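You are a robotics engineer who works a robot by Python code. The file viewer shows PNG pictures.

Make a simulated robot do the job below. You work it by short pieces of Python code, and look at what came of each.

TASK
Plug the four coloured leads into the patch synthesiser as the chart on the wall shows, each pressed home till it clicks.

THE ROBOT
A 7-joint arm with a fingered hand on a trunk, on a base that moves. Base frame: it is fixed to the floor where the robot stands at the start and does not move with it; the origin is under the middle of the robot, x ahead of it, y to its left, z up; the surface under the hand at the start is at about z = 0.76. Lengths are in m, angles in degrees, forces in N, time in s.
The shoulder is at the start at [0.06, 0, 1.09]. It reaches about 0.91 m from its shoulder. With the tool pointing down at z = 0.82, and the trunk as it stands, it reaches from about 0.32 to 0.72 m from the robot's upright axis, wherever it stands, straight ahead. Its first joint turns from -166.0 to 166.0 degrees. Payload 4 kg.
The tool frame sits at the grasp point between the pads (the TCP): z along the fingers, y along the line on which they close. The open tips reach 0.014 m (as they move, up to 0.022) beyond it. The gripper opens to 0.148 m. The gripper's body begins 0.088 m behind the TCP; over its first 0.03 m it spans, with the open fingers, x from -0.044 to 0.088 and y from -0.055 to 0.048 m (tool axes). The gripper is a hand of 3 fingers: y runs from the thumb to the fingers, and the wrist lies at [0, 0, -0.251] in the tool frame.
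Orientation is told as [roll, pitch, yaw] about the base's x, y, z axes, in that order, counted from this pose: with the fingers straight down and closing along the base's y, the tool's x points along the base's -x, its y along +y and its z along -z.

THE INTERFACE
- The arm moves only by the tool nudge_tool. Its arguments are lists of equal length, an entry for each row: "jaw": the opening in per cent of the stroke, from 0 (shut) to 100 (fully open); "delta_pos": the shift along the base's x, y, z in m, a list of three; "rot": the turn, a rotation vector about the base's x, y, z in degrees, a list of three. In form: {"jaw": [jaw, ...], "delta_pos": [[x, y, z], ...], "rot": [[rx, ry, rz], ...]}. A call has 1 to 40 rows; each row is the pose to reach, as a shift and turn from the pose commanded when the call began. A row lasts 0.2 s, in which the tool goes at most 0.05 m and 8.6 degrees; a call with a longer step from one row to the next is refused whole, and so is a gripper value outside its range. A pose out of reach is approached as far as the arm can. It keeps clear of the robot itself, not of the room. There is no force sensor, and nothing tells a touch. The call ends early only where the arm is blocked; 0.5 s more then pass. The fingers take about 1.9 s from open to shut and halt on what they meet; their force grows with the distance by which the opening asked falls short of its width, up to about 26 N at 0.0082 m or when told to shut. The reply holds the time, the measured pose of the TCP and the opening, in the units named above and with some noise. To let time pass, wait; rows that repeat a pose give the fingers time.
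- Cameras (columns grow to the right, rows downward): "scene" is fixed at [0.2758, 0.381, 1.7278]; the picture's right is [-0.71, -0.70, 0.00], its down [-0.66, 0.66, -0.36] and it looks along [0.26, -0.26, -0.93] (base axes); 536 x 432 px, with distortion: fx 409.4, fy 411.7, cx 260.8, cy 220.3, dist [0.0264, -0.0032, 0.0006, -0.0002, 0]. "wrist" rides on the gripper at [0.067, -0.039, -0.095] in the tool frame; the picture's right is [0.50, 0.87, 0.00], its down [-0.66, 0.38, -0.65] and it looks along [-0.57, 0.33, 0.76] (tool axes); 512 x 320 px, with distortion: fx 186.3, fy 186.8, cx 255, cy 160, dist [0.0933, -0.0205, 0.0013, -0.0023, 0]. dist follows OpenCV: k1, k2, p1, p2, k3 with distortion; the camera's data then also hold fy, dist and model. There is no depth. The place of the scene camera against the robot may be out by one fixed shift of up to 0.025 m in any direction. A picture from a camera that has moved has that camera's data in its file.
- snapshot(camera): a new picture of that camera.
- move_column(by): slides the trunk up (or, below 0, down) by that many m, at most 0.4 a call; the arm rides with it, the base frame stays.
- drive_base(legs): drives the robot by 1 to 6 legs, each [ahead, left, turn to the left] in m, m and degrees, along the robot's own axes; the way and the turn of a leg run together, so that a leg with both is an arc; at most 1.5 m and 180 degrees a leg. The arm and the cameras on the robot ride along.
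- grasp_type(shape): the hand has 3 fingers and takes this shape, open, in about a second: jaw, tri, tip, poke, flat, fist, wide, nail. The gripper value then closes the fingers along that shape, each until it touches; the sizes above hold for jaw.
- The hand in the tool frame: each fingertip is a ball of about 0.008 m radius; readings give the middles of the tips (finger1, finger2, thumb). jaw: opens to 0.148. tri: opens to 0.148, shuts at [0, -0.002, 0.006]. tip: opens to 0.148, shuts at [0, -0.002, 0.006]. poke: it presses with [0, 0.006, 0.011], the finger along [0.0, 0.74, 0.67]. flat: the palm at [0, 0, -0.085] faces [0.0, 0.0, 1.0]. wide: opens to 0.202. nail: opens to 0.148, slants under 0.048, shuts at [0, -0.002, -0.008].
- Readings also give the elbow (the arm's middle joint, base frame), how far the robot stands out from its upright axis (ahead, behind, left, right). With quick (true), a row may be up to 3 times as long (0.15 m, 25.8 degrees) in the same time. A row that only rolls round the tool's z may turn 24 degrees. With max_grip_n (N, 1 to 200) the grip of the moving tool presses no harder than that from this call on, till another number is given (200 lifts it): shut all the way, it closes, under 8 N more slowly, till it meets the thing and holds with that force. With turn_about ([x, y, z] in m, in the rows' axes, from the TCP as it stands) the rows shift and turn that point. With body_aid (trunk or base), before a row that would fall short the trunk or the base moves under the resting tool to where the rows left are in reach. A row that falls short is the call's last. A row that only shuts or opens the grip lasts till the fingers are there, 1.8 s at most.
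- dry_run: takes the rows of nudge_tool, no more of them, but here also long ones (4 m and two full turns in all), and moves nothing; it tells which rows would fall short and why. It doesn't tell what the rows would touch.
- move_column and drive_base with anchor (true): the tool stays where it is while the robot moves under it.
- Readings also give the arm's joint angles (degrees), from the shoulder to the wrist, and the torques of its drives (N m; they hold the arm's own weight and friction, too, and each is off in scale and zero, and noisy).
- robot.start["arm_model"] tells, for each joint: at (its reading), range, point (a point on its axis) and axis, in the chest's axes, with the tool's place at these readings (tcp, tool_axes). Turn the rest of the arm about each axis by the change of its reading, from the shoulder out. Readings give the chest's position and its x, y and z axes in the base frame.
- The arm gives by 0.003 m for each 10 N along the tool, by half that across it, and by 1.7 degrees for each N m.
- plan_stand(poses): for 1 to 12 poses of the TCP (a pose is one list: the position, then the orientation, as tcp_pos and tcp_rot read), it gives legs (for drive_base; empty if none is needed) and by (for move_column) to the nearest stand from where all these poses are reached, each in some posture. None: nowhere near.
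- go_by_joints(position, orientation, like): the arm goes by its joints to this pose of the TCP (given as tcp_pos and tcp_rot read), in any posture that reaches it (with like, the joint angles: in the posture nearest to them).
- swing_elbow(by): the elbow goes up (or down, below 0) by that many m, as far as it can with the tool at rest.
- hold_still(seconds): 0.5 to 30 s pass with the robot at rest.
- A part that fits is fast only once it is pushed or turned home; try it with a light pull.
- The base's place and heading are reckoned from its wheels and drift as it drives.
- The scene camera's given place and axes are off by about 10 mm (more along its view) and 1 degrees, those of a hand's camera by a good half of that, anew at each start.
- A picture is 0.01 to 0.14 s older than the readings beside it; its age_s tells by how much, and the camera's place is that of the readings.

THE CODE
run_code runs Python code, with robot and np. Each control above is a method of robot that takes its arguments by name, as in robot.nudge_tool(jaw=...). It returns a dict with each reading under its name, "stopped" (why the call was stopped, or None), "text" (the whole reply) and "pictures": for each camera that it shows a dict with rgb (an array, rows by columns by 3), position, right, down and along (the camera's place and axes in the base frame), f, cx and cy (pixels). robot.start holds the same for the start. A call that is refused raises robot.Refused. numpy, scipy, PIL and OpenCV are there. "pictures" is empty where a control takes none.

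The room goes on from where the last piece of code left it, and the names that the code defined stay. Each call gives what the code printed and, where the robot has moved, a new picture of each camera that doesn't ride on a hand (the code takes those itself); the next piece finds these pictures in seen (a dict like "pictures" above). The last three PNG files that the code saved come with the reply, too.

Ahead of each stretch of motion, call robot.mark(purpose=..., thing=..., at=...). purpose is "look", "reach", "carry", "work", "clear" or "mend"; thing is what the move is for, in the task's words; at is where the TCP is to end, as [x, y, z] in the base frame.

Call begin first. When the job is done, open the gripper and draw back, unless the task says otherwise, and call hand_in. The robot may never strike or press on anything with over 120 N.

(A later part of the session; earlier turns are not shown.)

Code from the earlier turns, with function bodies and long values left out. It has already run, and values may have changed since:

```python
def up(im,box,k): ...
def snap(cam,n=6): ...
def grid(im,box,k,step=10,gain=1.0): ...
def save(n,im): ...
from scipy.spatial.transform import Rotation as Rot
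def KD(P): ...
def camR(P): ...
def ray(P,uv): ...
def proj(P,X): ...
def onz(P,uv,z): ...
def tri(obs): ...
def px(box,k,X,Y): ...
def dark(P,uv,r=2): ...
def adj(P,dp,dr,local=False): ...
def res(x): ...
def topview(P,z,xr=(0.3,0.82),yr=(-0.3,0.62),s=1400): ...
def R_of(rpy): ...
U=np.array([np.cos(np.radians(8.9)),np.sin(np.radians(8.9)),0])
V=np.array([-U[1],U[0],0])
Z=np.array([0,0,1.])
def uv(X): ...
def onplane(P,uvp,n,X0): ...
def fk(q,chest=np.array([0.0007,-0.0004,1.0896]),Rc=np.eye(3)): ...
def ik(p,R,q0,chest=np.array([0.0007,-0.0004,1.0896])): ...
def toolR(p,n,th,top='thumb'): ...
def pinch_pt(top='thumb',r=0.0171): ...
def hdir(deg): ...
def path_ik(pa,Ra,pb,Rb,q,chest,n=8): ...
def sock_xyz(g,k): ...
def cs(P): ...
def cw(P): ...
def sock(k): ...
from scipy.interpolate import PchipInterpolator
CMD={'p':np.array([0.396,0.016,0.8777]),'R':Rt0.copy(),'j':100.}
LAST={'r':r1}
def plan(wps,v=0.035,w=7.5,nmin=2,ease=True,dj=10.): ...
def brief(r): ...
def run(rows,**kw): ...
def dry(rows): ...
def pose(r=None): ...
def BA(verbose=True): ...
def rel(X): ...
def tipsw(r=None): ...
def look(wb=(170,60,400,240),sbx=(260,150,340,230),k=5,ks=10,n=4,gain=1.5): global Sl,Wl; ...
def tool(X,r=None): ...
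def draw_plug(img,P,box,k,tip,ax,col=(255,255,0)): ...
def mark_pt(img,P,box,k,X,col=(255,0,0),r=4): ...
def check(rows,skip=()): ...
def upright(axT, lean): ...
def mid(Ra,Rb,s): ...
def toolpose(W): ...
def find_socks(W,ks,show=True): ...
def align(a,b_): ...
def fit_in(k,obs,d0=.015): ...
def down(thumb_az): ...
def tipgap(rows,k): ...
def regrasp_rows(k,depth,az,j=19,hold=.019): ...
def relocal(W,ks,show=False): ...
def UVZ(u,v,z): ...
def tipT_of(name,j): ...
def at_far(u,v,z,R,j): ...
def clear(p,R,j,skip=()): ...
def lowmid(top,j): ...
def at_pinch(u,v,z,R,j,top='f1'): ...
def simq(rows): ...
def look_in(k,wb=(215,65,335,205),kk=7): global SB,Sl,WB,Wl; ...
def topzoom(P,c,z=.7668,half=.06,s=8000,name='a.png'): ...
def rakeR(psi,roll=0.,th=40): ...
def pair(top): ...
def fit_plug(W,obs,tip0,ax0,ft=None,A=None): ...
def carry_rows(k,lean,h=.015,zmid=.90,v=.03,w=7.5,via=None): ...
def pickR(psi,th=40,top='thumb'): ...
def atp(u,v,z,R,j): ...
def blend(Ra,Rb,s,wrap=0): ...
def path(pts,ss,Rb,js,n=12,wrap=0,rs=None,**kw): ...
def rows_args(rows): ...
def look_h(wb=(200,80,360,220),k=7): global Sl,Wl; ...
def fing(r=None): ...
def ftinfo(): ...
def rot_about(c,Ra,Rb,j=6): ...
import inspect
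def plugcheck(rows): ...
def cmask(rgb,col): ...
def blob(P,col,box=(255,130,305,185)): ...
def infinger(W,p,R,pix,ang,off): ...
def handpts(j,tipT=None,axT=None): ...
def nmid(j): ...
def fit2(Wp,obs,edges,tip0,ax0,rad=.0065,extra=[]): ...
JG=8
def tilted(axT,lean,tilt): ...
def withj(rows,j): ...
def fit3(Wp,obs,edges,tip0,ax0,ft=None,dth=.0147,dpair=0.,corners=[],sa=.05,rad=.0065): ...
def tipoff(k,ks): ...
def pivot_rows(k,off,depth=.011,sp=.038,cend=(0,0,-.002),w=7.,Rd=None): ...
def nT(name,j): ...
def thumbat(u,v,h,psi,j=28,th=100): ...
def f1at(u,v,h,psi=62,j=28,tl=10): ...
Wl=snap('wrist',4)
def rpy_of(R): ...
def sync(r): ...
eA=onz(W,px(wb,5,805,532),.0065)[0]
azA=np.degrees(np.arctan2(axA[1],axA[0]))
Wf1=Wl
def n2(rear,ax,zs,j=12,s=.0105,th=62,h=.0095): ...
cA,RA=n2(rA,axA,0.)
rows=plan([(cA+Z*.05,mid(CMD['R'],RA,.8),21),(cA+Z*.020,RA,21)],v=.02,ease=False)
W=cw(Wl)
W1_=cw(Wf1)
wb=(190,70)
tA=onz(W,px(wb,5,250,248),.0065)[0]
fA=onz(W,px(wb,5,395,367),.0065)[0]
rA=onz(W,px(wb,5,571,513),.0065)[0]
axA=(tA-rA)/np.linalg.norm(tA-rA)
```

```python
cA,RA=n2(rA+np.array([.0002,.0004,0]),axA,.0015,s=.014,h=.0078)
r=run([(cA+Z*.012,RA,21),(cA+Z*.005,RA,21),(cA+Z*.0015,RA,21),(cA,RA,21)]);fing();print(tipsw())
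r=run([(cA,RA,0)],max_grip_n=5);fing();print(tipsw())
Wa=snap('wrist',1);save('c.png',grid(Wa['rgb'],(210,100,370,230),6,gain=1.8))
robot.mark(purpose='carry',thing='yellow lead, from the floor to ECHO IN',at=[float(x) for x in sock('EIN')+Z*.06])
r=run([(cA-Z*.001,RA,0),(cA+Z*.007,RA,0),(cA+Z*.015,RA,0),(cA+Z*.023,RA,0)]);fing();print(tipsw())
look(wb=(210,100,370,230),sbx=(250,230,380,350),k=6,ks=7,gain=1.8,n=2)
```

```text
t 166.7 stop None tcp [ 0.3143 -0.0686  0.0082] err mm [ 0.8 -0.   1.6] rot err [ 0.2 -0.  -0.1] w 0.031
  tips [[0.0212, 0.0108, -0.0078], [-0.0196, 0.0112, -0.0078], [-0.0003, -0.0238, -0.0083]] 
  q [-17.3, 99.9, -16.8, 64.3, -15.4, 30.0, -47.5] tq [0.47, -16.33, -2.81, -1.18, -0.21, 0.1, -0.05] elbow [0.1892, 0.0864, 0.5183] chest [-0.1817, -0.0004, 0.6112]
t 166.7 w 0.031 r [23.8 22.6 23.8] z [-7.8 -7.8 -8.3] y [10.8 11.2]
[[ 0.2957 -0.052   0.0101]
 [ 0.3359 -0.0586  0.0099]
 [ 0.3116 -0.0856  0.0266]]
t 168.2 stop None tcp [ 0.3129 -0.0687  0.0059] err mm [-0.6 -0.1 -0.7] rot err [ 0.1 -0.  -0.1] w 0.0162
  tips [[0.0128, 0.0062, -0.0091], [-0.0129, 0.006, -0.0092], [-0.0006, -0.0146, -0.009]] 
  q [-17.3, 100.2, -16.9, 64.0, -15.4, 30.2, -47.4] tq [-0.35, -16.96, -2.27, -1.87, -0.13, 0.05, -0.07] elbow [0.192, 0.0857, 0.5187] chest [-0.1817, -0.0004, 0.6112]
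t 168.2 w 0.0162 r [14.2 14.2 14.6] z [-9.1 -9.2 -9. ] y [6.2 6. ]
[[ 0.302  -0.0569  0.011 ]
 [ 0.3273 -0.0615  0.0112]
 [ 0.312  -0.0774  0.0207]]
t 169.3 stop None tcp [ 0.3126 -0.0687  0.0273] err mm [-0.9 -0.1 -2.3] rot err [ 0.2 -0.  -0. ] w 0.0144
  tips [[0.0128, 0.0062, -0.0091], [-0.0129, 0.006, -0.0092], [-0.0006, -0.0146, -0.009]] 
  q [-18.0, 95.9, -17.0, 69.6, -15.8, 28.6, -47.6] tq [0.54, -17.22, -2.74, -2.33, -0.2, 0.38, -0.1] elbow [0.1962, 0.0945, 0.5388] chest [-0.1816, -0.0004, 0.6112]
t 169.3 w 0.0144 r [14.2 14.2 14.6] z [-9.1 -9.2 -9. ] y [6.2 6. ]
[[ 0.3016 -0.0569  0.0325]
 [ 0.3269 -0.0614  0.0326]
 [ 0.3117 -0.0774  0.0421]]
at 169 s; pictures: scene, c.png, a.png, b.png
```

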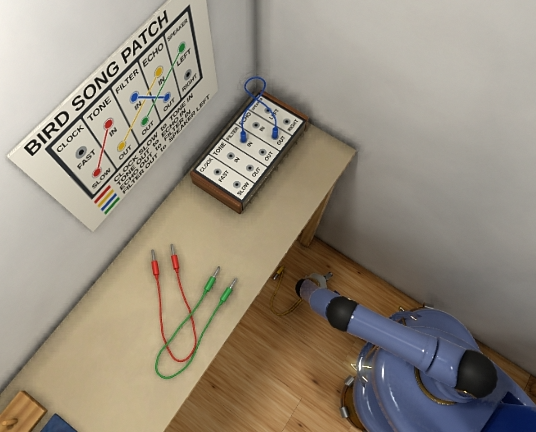

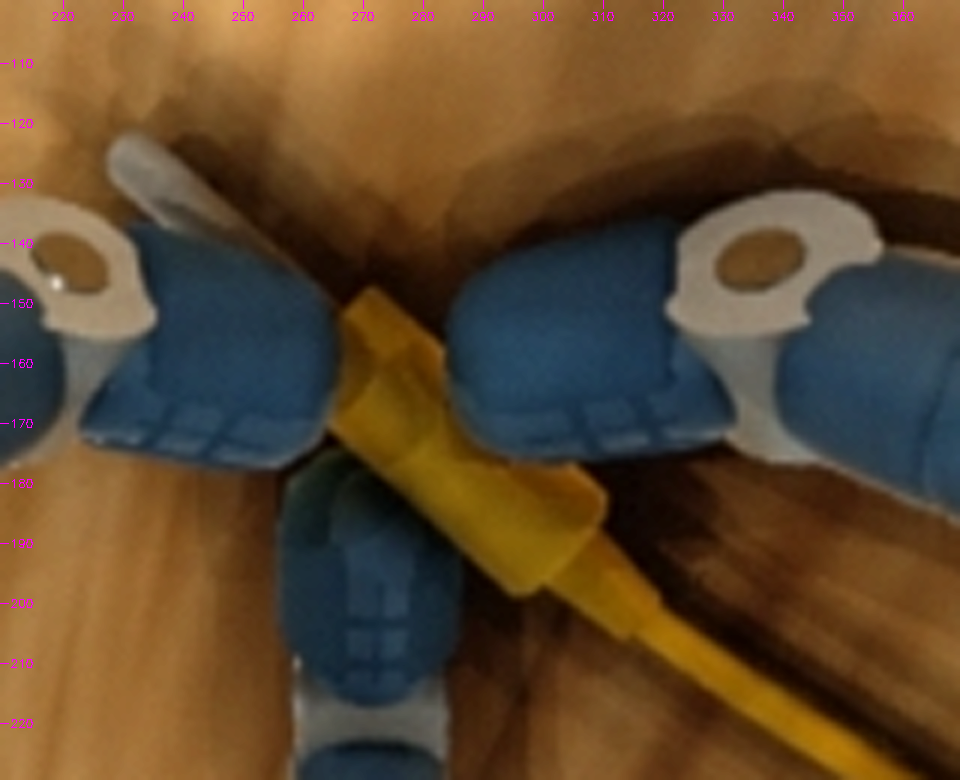

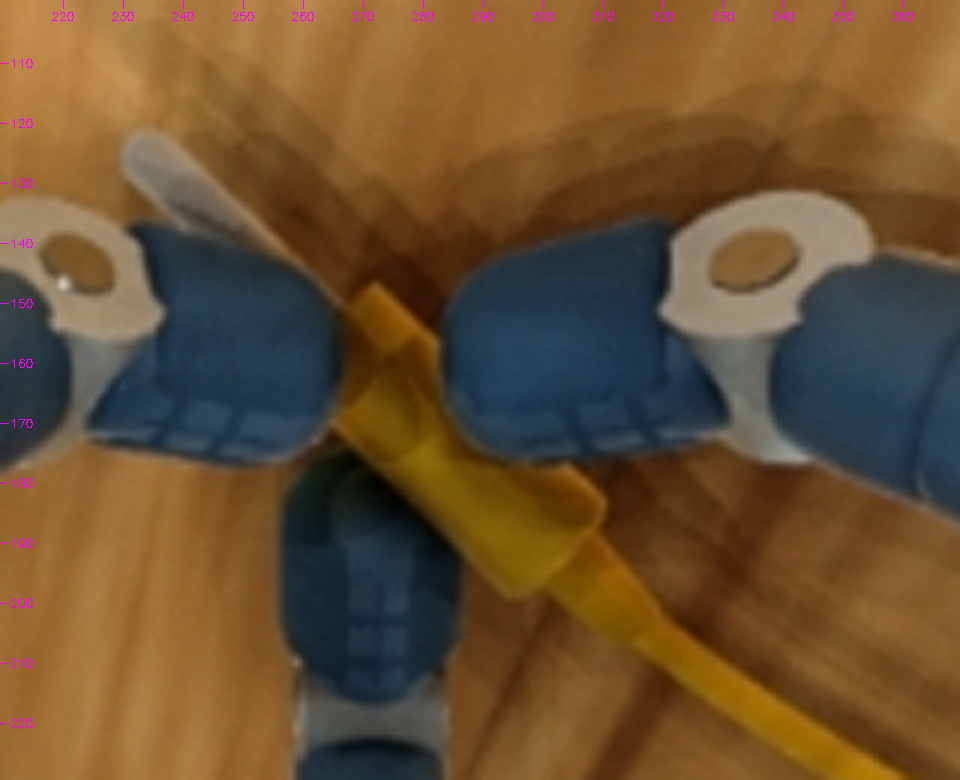

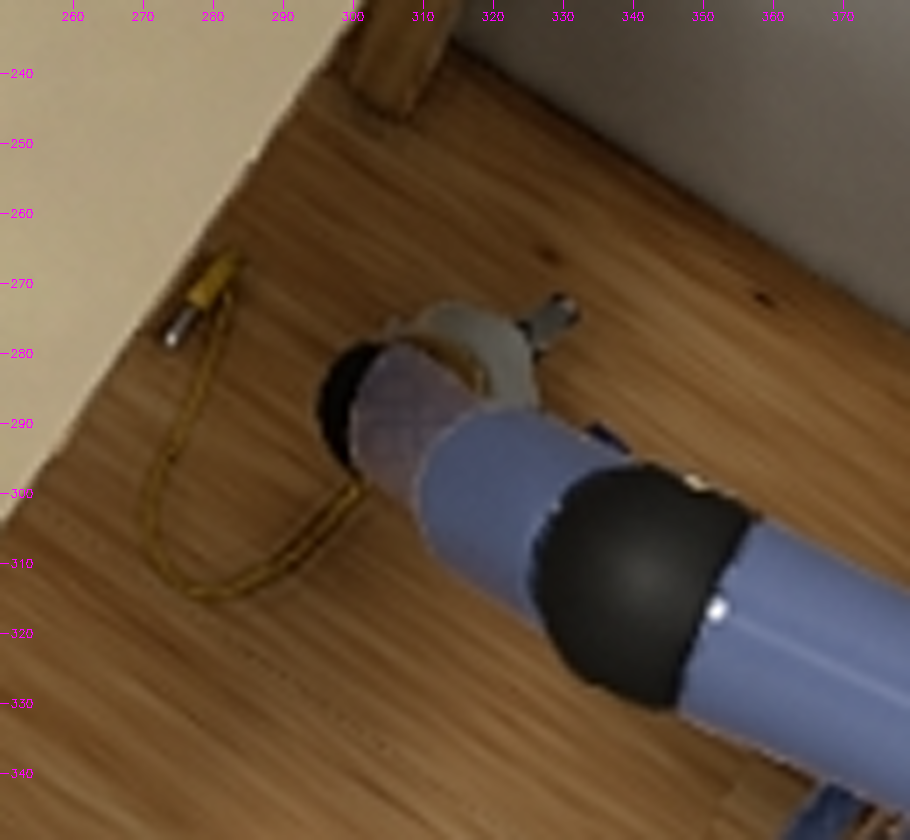

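```python
wb=(210,100);ft=np.array(LAST['r']['fingertips'])
W=cw(Wa);p,R=toolpose(Wa)
tf=onz(W,px(wb,6,132,160),.0065)[0];rf=onz(W,px(wb,6,565,546),.0065)[0];print('on floor',np.linalg.norm(tf-rf))
ax0=R.T@(tf-rf)/np.linalg.norm(tf-rf);tip0=R.T@(rf-p)+ax0*.062;print(tip0,ax0,(np.linalg.norm(np.cross(ft-tip0,ax0),axis=1)*1000).round(1))
W=cw(Wl)
obs=[(W,px(wb,6,147,156),.003,.6),(W,px(wb,6,562,547),.062,.8),(W,px(wb,6,650,628),.0725,.9)]
edges=[px(wb,6,*e) for e in [(382,287),(435,338),(572,465),(603,496),(335,432),(420,512),(510,594)]]
tipT,axT=fit3(Wl,obs,edges,tip0,ax0,ft,dth=None,corners=[(px(wb,6,375,282),.03)]);ftinfo()
bx=(255,140,330,210);yb=blob(Wl,'yellow',bx);print(yb)
RH=toolR(hdir(146),Z,60);pH_=np.array([.265,.0,.60]);p0_=CMD['p'].copy()
rows=path([p0_+np.array([0,.02,.12]),np.array([.29,-.02,.36]),np.array([.275,-.005,.50]),pH_],[.16,.45,.75,1],RH,[0]*4,n=24,rs=[.1,.45,.8,1],v=.022,w=5)
print(len(rows),simq(rows),[round(np.linalg.norm(a[0]-b[0])*1000) for a,b in zip(rows[1:],rows[:-1])]);dry(rows)
```

```text
on floor 0.06020637987932578
[ 0.001  -0.0323  0.016 ] [ 0.0336 -0.8822  0.4696] [13.9 13.1 13.8]
tip [ 0.0023 -0.0324  0.0166] ax [ 0.0338 -0.8538  0.5195] res [-0.6 -0.2  0.3  1.1 -1.   0.1  2.1  1.6  1.9  1.1  3.2  2.7  1.  -0.1  0.8 -2. ] sd [0.8 0.5 1.2] moved mm [ 1.3 -0.1  0.6]
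  tips along [46.  46.7 28.6] across [ -1.9  -2.1 -12.6] dist [12.2 13.8 12.8]
(326, np.float64(302.1), np.float64(189.9))
30 [ 7. 26. -2. 85. 13. 97. 24.] [19, 22, 22, 22, 22, 22, 22, 22, 22, 22, 22, 22, 22, 22, 21, 20, 19, 18, 17, 16, 16, 16, 15, 19, 22, 21, 21, 17, 8]
every row is in reach
fingertips at the last pose, as now bent (base frame): [[0.281, 0.005, 0.603], [0.265, -0.016, 0.603], [0.257, 0.005, 0.614]]
at 169 s; pictures: scene
```

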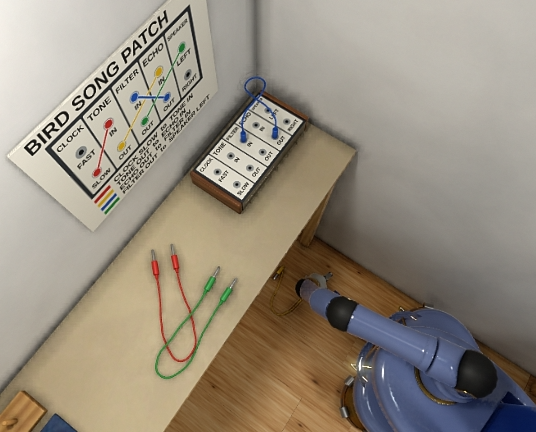

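```python
def plugR(az,beta):
    # plug heading az, pitched beta below level, thumb side on top / toward the heading
    a=hdir(az)*np.cos(np.radians(beta))-Z*np.sin(np.radians(beta));b=hdir(az)*np.sin(np.radians(beta))+Z*np.cos(np.radians(beta))
    n=np.array([0,0,-1.]);n=n-axT*(n@axT);n/=np.linalg.norm(n)
    return np.c_[a,b,np.cross(a,b)]@np.c_[axT,n,np.cross(axT,n)].T
def azbeta(R):
    a=R@axT;return np.degrees(np.arctan2(a[1],a[0])),np.degrees(np.arcsin(-a[2]))
def track(keys,v=.022,w=6.,j=0):
    """keys: (p,az,beta); smooth rows"""
    az0,b0=keys[0][1:];K=np.array([np.r_[k[0],k[1],k[2]] for k in keys]);t=[0]
    for a,b in zip(K[:-1],K[1:]): t.append(t[-1]+max(np.linalg.norm(b[:3]-a[:3])/v,np.hypot(*(b[3:]-a[3:]))/w))
    f=PchipInterpolator(t,K);n=int(np.ceil(t[-1]+1.5));wt=np.ones(n);wt[0]=wt[-1]=.4;wt[1]=wt[-2]=.85
    return [(x[:3],plugR(x[3],x[4]),j) for x in f(np.cumsum(wt)/wt.sum()*t[-1])]
az0,b0=azbeta(CMD['R']);print(az0,b0,np.degrees(Rot.from_matrix(plugR(az0,b0)@CMD['R'].T).magnitude()))
p0_=CMD['p'].copy()
rows=track([(p0_,az0,b0),([.305,-.04,.13],az0-12,15),([.29,.0,.33],-160,28),([.27,.04,.50],-200,35),([.25,.10,.68],-214,55),([.23,.195,.90],-214,80)],v=.025,w=6.5)
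def tabclear(rows):
    out=[]
    for p,R,j in rows:
        H=handpts(8);X=uv(p+H[:,:3]@R.T);d=np.hypot(np.maximum(0,.415-X[:,0]),np.maximum(0,np.maximum(.60-X[:,2],X[:,2]-.761)))-H[:,3]
        out.append(round(min(d.min(),(X[:,1]+.278-H[:,3]).min())*1000))
    return out
print(len(rows),tabclear(rows),simq(rows));dry(rows)
```

```text
-101.7231967978861 3.317674271279185 1.0665421943079298
39 [124, 128, 132, 137, 143, 148, 154, 135, 115, 98, 85, 77, 74, 76, 82, 87, 93, 99, 98, 100, 95, 89, 89, 91, 93, 96, 98, 101, 103, 106, 112, 122, 131, 141, 153, 167, 183, 197, 203] [-54.   3.   3.  71. -50. 101.  77.]
every row is in reach
fingertips at the last pose, as now bent (base frame): [[0.235, 0.208, 0.909], [0.22, 0.186, 0.909], [0.215, 0.204, 0.893]]
at 169 s; pictures: scene
```

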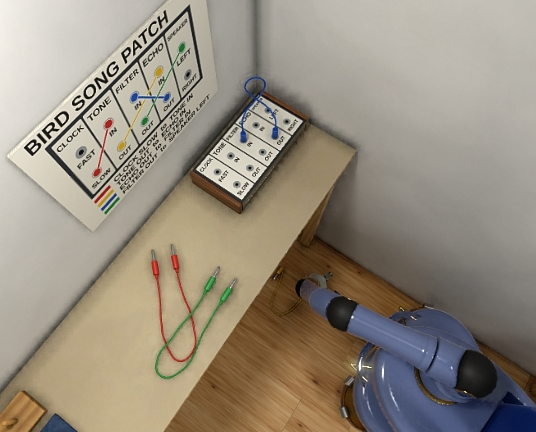

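```python
r=run(rows);fing();print(r['joint angles'])
Wl=snap('wrist',1);Sl=snap('scene',1);print(yb,blob(Wl,'yellow',bx))
p,R=toolpose(Wl);im=grid(Wl['rgb'],(210,100,370,230),6,gain=1.3);draw_plug(im,cw(Wl),(210,100),6,p+R@tipT,R@axT);save('a.png',im)
save('b.png',grid(Wl['rgb'],(0,0,512,320),2,step=40,gain=1.2));save('c.png',grid(Sl['rgb'],(220,200,440,420),4,step=20,gain=1.5))
```

```text
t 177.7 stop None tcp [0.229  0.1952 0.8989] err mm [-1.   0.2 -1.1] rot err [0.2 0.1 0.4] w 0.0145
  tips [[0.0117, 0.0069, -0.0091], [-0.0129, 0.006, -0.0092], [0.0001, -0.0154, -0.0074]] 
  q [-53.0, 3.1, 4.1, 71.6, -49.8, 100.4, 76.8] tq [-0.17, -8.86, -0.05, -5.81, -0.78, -0.23, -0.04] elbow [-0.0928, 0.0447, 0.9455] chest [-0.1816, -0.0004, 0.6111]
t 177.7 w 0.0145 r [13.6 14.2 15.4] z [-9.1 -9.2 -7.4] y [6.9 6. ]
[-53.0, 3.1, 4.1, 71.6, -49.8, 100.4, 76.8]
(326, np.float64(302.1), np.float64(189.9)) (708, np.float64(299.1), np.float64(186.6))
at 179 s; pictures: scene, a.png, b.png, c.png
```

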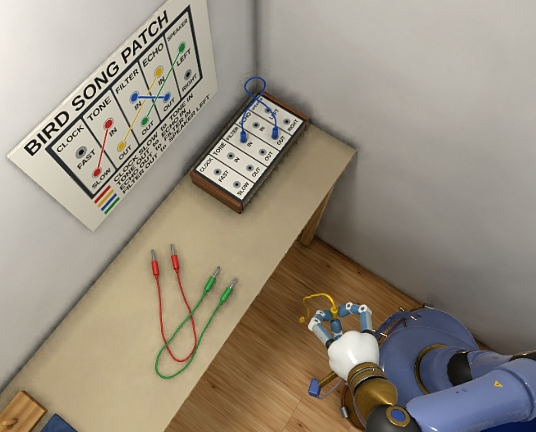

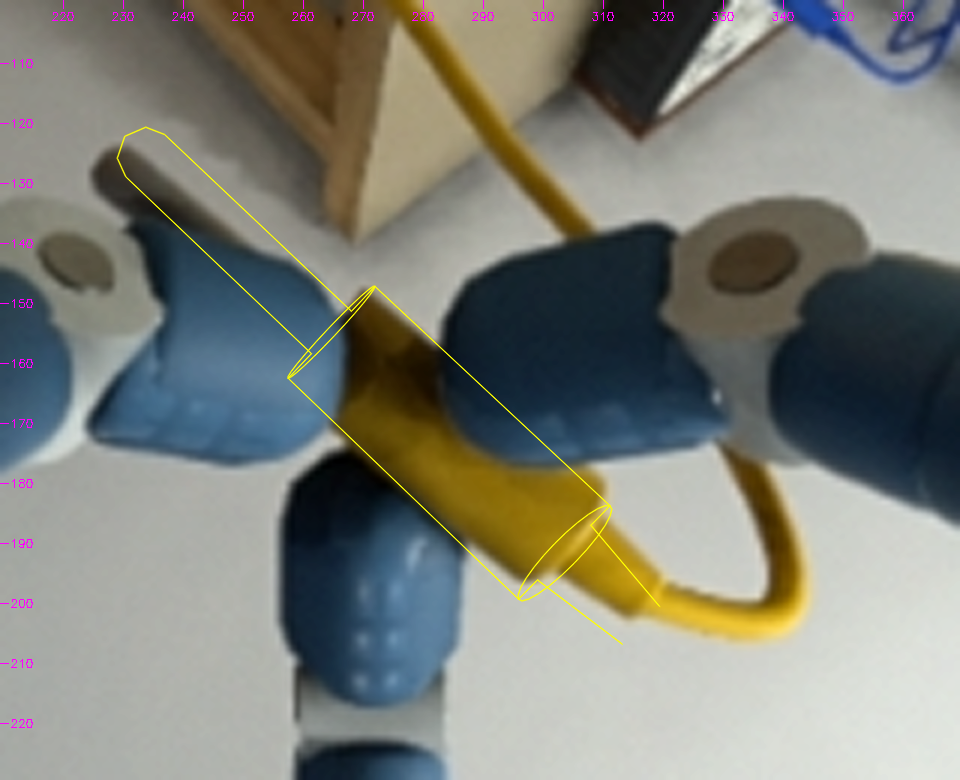

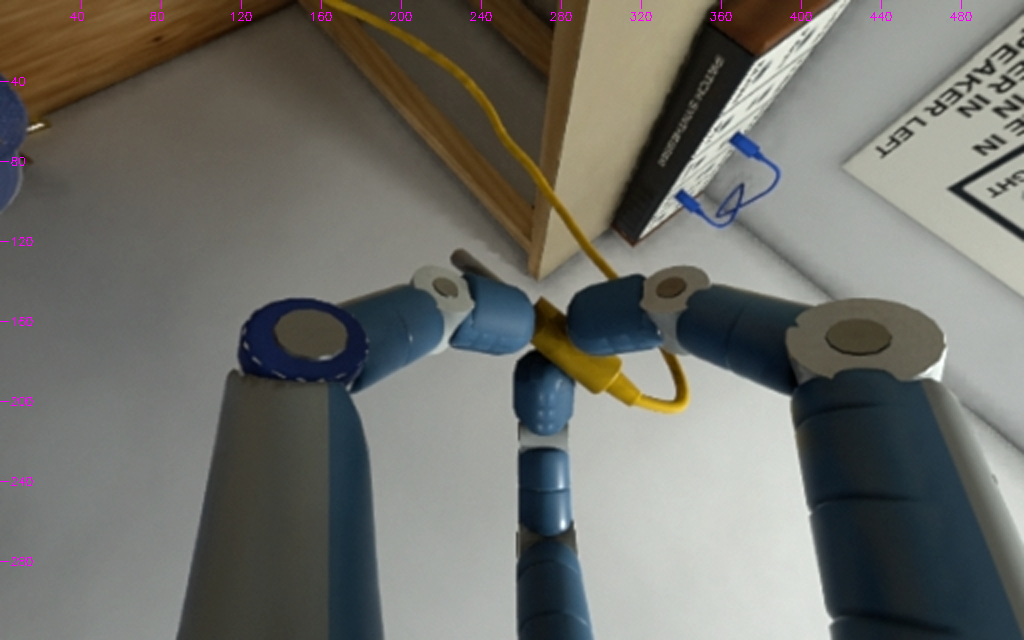

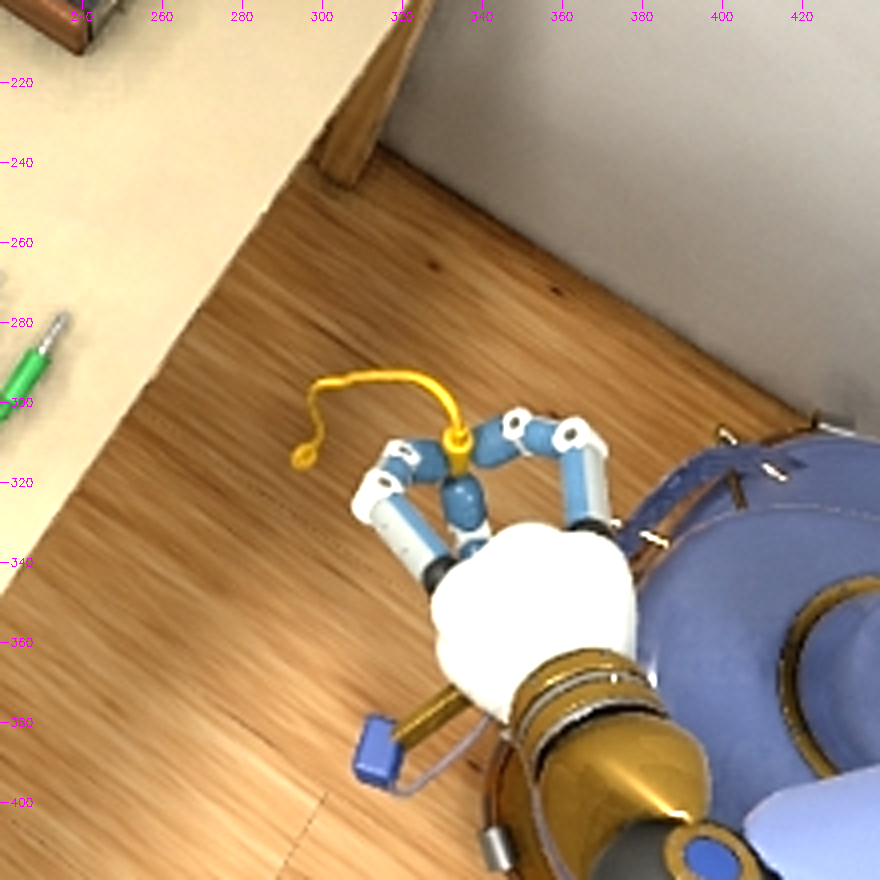

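```python
r=robot.move_column(by=.37);sync(r)
Wa=snap('wrist',1);b_=blob(Wa,'yellow',bx);print(b_)
Sa=snap('scene',1);save('c.png',grid(Sa['rgb'],(220,200,480,432),4,step=20,gain=1.3))
if b_[0]>400:
    r=robot.drive_base(legs=[[.20,0,0]]);sync(r)
Wl=snap('wrist',1);Sl=snap('scene',1);print(blob(Wl,'yellow',bx))
save('b.png',grid(Wl['rgb'],(0,0,512,320),2,step=40,gain=1.2));save('a.png',grid(Sl['rgb'],(160,120,400,360),4,step=20,gain=1.1))
```

```text
None [0.2294, 0.1969, 1.2677] [48.6, -1.6, -122.2] base [-0.1806, -0.0005, 0.0] chest [-0.1828, -0.0011, 0.9787] q [-57.9, 3.3, -1.0, 71.4, -49.6, 100.4, 76.6]
(714, np.float64(297.3), np.float64(184.6))
None [0.4325, 0.1942, 1.2667] [48.7, -1.6, -122.2] base [0.0219, -0.003, 0.3] chest [0.0208, -0.0032, 0.9797] q [-57.8, 3.3, -1.0, 71.2, -49.6, 100.4, 76.4]
(844, np.float64(293.5), np.float64(181.6))
at 192 s; pictures: scene, c.png, b.png, a.png
```

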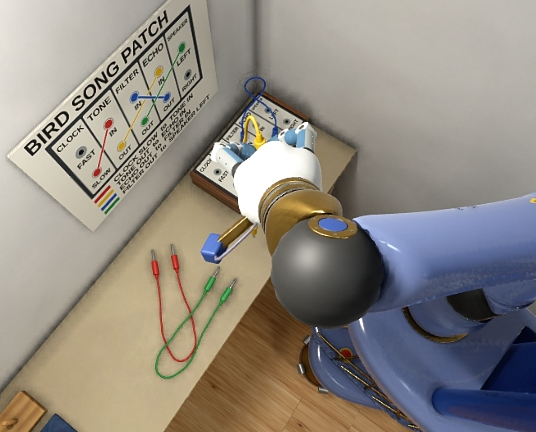

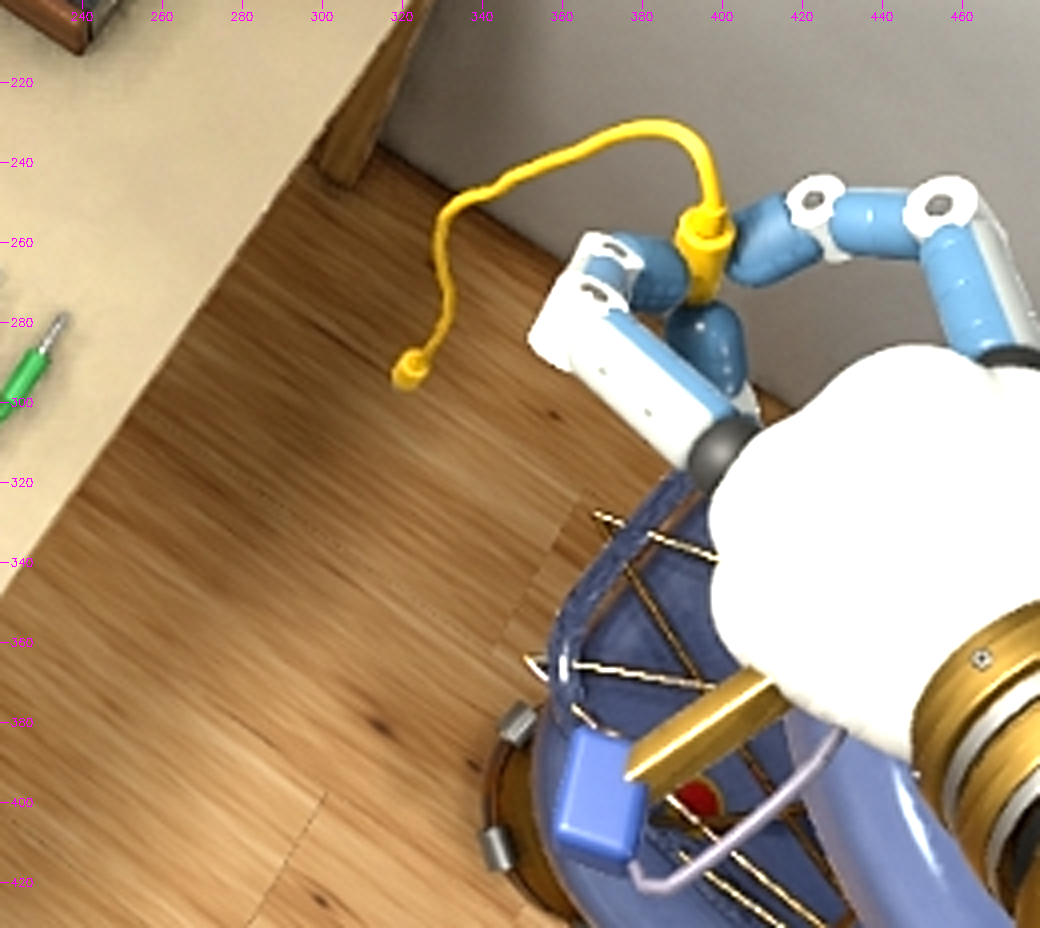

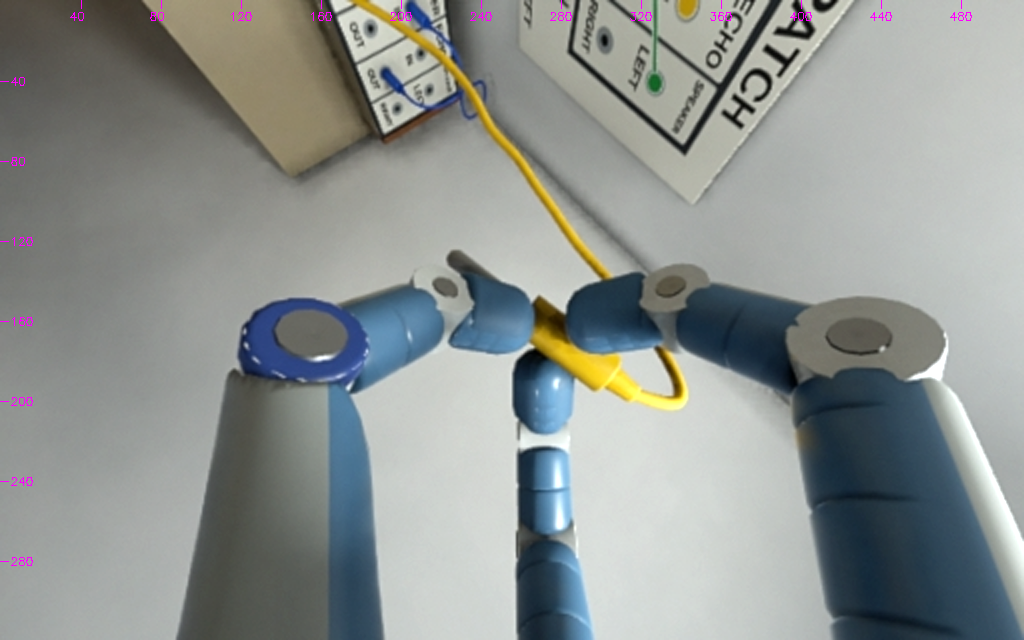

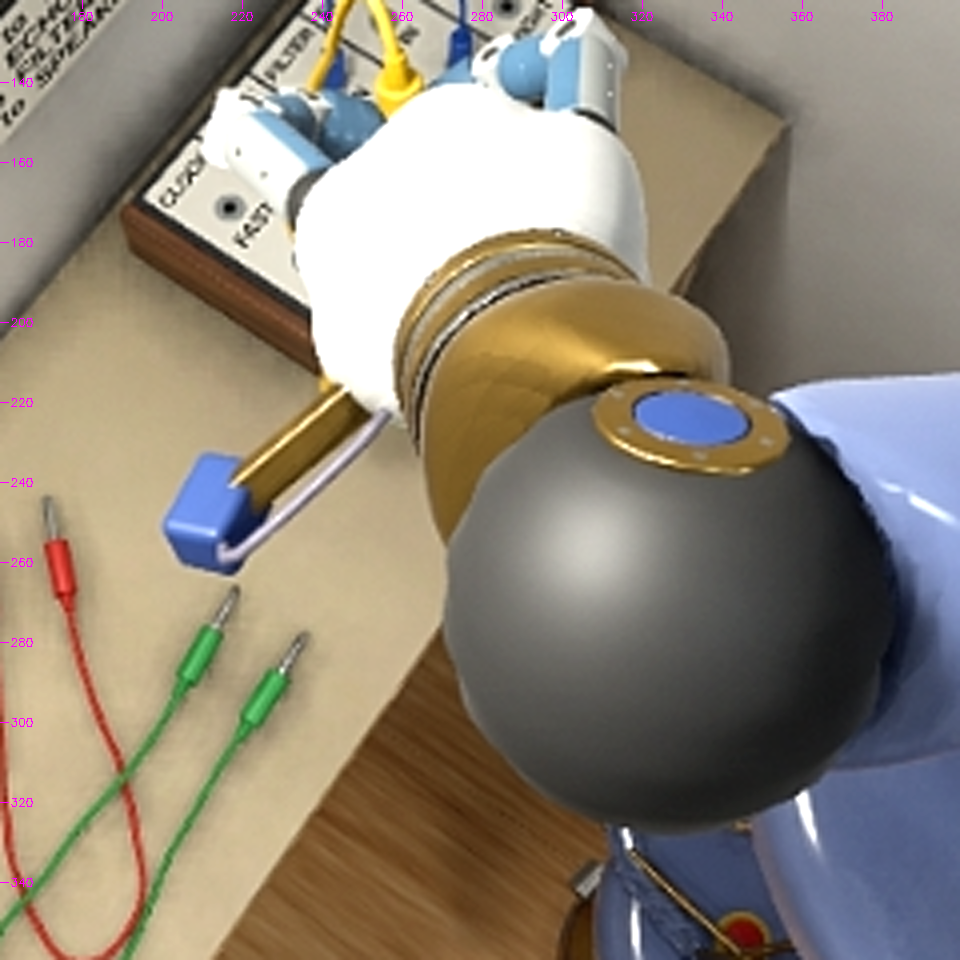

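```python
Wl=snap('wrist',3)
save('a.png',grid(Wl['rgb'],(215,110,345,220),8,gain=1.3))
S=cs(Sa)
for z in (.80,.85,.90,.95): print(z,onz(S,px((220,200),4,410,370),z).round(3))
print('cord top',[onz(S,px((220,200),4,540,165),z).round(3) for z in (1.2,1.25,1.3)])
```

```text
0.8 [[0.274 0.154 0.8  ]]
0.85 [[0.274 0.166 0.85 ]]
0.9 [[0.273 0.179 0.9  ]]
0.95 [[0.272 0.191 0.95 ]]
cord top [array([[0.281, 0.174, 1.2  ]]), array([[0.279, 0.194, 1.25 ]]), array([[0.277, 0.215, 1.3  ]])]
at 196 s; pictures: a.png
```

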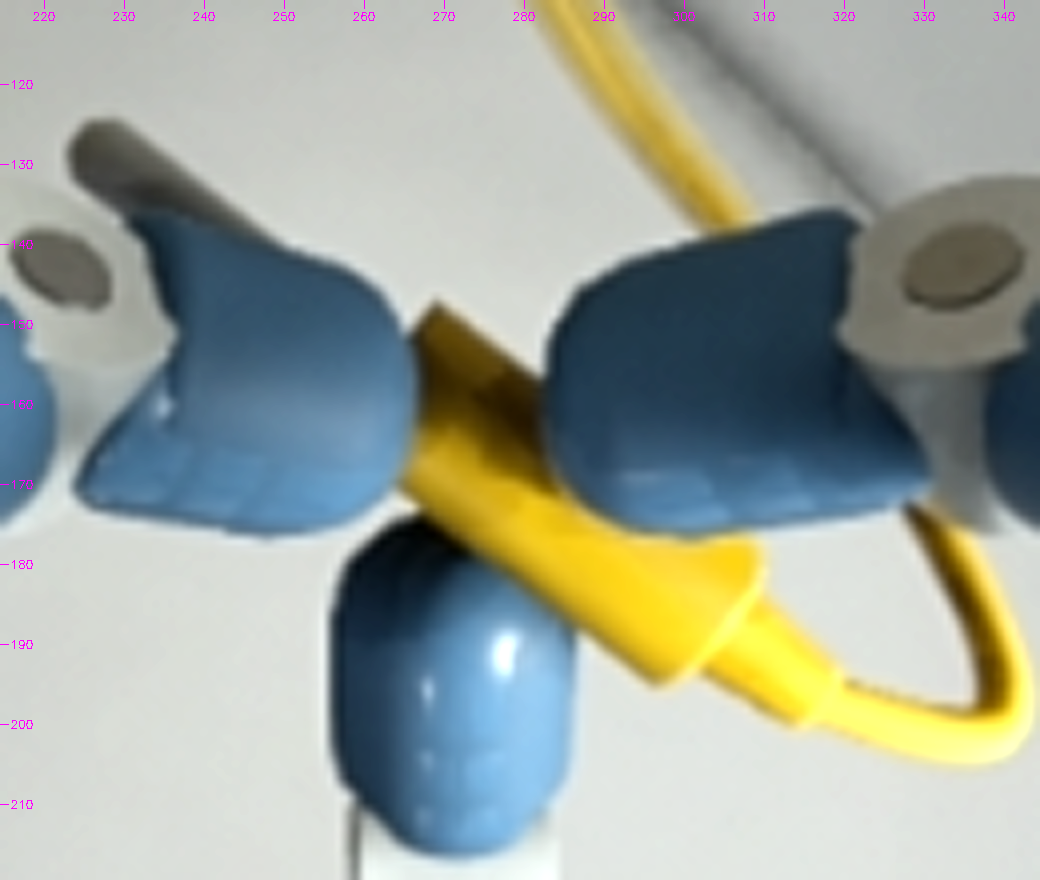

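```python
W=cw(Wl);wb=(215,110);ft=np.array(LAST['r']['fingertips'])
obs=[(W,px(wb,8,103,158),.003,.6),(W,px(wb,8,714,613),.062,.8),(W,px(wb,8,818,698),.0725,.9)]
edges=[px(wb,8,*e) for e in [(450,310),(540,378),(755,543),(400,492),(575,627),(655,683)]]
tipT,axT=fit3(Wl,obs,edges,tipT,axT,ft,dth=None,corners=[(px(wb,8,437,300),.03)],sa=.1);ftinfo()
for az in (140,146,152):
    for beta in (90,100,105,110):
        Ri=plugR(az,beta);ti=sock('EIN')-Ri@tipT;print(az,beta,round(np.degrees(np.arcsin(-Ri[2,2]))),end=' ');check([(ti,Ri,JG)])
```

```text
tip [ 0.0006 -0.0357  0.012 ] ax [ 0.0068 -0.9255  0.3787] res [-0.2 -0.8 -0.3  1.1  0.5  0.8  1.1  1.3  0.9  1.3  1.8  0.2 -0.5  0.2 -1.1] sd [1.1 0.5 1.8] moved mm [-1.7 -3.3 -4.7]
  tips along [45.7 46.7 26.1] across [ -3.4  -3.8 -10.2] dist [12.9 13.7 10.2]
140 90 22 rows 1 {'table': (44, 0, 15), 'back': (59, 0, 3), 'right': (103, 0, 7), 'box': (-10, 0, 15), 'FIN': (19, 0, 2), 'EOUT': (18, 0, 8)}
140 100 12 rows 1 {'table': (33, 0, 15), 'back': (68, 0, 1), 'right': (111, 0, 7), 'box': (-11, 0, 15), 'FIN': (9, 0, 2), 'EOUT': (8, 0, 8)}
140 105 7 rows 1 {'table': (28, 0, 15), 'back': (71, 0, 1), 'right': (115, 0, 7), 'box': (-11, 0, 15), 'FIN': (4, 0, 2), 'EOUT': (4, 0, 8)}
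140 110 2 rows 1 {'table': (23, 0, 15), 'back': (74, 0, 1), 'right': (118, 0, 7), 'box': (-17, 0, 21), 'FIN': (1, 0, 2), 'EOUT': (1, 0, 8)}
146 90 22 rows 1 {'table': (44, 0, 15), 'back': (64, 0, 1), 'right': (99, 0, 9), 'box': (-10, 0, 15), 'FIN': (17, 0, 2), 'EOUT': (21, 0, 8)}
146 100 12 rows 1 {'table': (33, 0, 15), 'back': (71, 0, 1), 'right': (108, 0, 7), 'box': (-11, 0, 15), 'FIN': (7, 0, 2), 'EOUT': (10, 0, 8)}
146 105 7 rows 1 {'table': (28, 0, 15), 'back': (75, 0, 1), 'right': (111, 0, 7), 'box': (-11, 0, 15), 'FIN': (3, 0, 2), 'EOUT': (5, 0, 8)}
146 110 2 rows 1 {'table': (23, 0, 15), 'back': (78, 0, 1), 'right': (114, 0, 7), 'box': (-17, 0, 21), 'FIN': (0, 0, 2), 'EOUT': (1, 0, 8)}
152 90 22 rows 1 {'table': (44, 0, 15), 'back': (67, 0, 1), 'right': (94, 0, 9), 'box': (-10, 0, 15), 'FIN': (14, 0, 2), 'EOUT': (19, 0, 14)}
152 100 12 rows 1 {'table': (33, 0, 15), 'back': (75, 0, 1), 'right': (102, 0, 9), 'box': (-11, 0, 15), 'FIN': (6, 0, 2), 'EOUT': (13, 0, 8)}
152 105 7 rows 1 {'table': (28, 0, 15), 'back': (79, 0, 1), 'right': (106, 0, 9), 'box': (-11, 0, 15), 'FIN': (4, 0, 2), 'EOUT': (7, 0, 8)}
152 110 2 rows 1 {'table': (23, 0, 15), 'back': (83, 0, 1), 'right': (110, 0, 9), 'box': (-17, 0, 21), 'FIN': (2, 0, 1), 'EOUT': (2, 0, 8)}
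at 196 s; pictures: none, as the robot has not moved
```

```python
save('a.png',grid(Sa['rgb'],(360,235,430,305),14,step=10,gain=1.1))
pa=np.array([0.2294,0.1969,1.2677]);Ra_=R_of([48.6,-1.6,-122.2]);S=cs(Sa)
print([((proj(S,pa+Ra_@f)[0]-[360,235]+.5)*14).round() for f in ft])
for s in (.003,.03,.062,.0725): print(s,((proj(S,pa+Ra_@(tipT-axT*s))[0]-[360,235]+.5)*14).round())
```

```text
[array([340., 506.]), array([663., 426.]), array([495., 674.])]
0.003 [392. 714.]
0.03 [444. 541.]
0.062 [511. 314.]
0.0725 [535. 233.]
at 196 s; pictures: a.png
```

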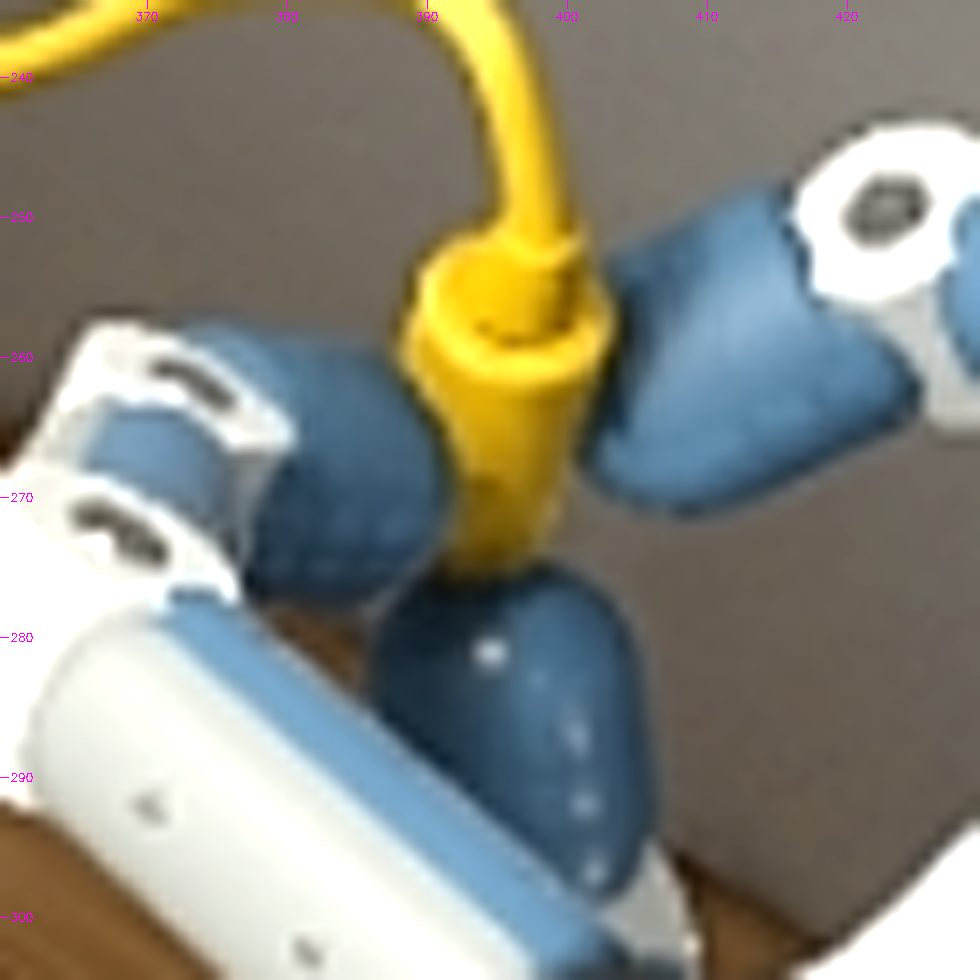

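```python
az0,b0=azbeta(CMD['R']);print(az0,b0,uv(CMD['p']))
az0=az0%360
Ri=plugR(146,74);ti=sock('EIN')+Z*.040-Ri@tipT;print(uv(ti))
u0,v0,z0=uv(CMD['p'])
rows=track([(CMD['p'].copy(),az0,b0),(UVZ(u0-.004,v0-.015,1.185),az0,b0),(UVZ(u0-.004,v0-.075,1.10),146,80),(UVZ(u0+.005,v0-.145,1.03),146,76),(UVZ(.555,-.075,.965),146,74),(ti+Z*.018-U*.025+V*.022,146,74),(ti,146,74)],v=.022)
print(np.degrees(Rot.from_matrix(rows[0][1]@CMD['R'].T).magnitude()))
check(withj(rows,JG));plugcheck(rows);print(simq(rows));dry(rows)
for beta in (78,74,70):
    Rx=plugR(146,beta);check([(sock('EIN')-Rx@tipT,Rx,JG)])
```

```text
151.23698546899826 70.9199149708731 [0.4573 0.1249 1.2667]
[ 0.6686 -0.1592  0.8903]
3.9301056406768113
rows 28 {'table': (101, 27, 15), 'back': (47, 27, 3), 'right': (83, 27, 9), 'box': (47, 27, 15), 'FIN': (27, 27, 14), 'EOUT': (26, 27, 14)}
plug clearance [429, 411, 390, 371, 352, 332, 313, 295, 278, 263, 248, 234, 221, 207, 192, 175, 157, 140, 124, 110, 90, 71, 54, 40, 32, 33, 40, 36]
[-10.  29.  -2. 107. -89.  30. 119.]
every row is in reach
fingertips at the last pose, as now bent (base frame): [[0.69, -0.043, 0.903], [0.676, -0.064, 0.903], [0.672, -0.046, 0.885]]
rows 1 {'table': (57, 0, 15), 'back': (52, 0, 3), 'right': (87, 0, 9), 'box': (3, 0, 15), 'FIN': (25, 0, 14), 'EOUT': (23, 0, 14)}
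rows 1 {'table': (61, 0, 15), 'back': (47, 0, 3), 'right': (83, 0, 9), 'box': (7, 0, 15), 'FIN': (25, 0, 14), 'EOUT': (23, 0, 14)}
rows 1 {'table': (65, 0, 13), 'back': (43, 0, 3), 'right': (79, 0, 9), 'box': (10, 0, 13), 'FIN': (25, 0, 14), 'EOUT': (23, 0, 14)}
at 200 s; pictures: scene
```

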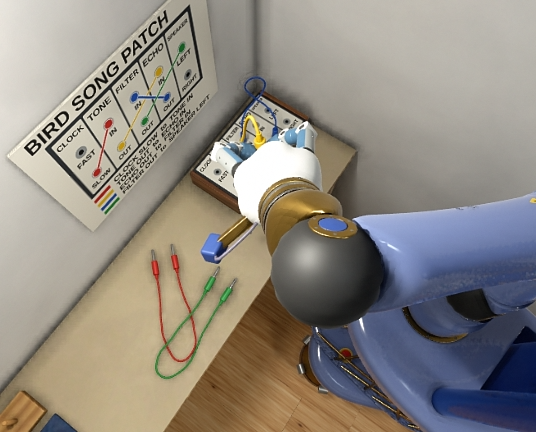

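```python
robot.mark(purpose='carry',thing='first plug of the yellow lead, to ECHO IN',at=[float(x) for x in ti])
r=run(rows);fing();look_in('EIN',wb=(185,90,345,220),kk=5);print(blob(Wl,'yellow',bx))
save('c.png',grid(Sl['rgb'],(180,60,360,280),4,step=20))
```

```text
t 205.9 stop None tcp [ 0.6867 -0.0566  0.8917] err mm [ 1.5 -2.7  1.4] rot err [-0.  -0.1 -0.1] w 0.0136
  tips [[0.0132, 0.0069, -0.0079], [-0.0129, 0.006, -0.0092], [0.0001, -0.0154, -0.0074]] 
  q [-27.3, 31.3, -25.1, 107.0, -79.9, 20.8, 115.4] tq [-0.3, -14.68, -2.88, -5.45, -0.32, 0.25, -0.03] elbow [0.2681, 0.0799, 1.2479] chest [0.0208, -0.0033, 0.9797]
t 205.9 w 0.0136 r [14.9 14.2 15.4] z [-7.9 -9.2 -7.4] y [6.9 6. ]
axis [-0.2274  0.1546 -0.9614] tip-sock mm [ 0.9 -0.6 41.2] pic-cmd [ 0.9 -0.6  1.2]
(904, np.float64(294.6), np.float64(181.0))
at 206 s; pictures: scene, a.png, b.png, c.png
```

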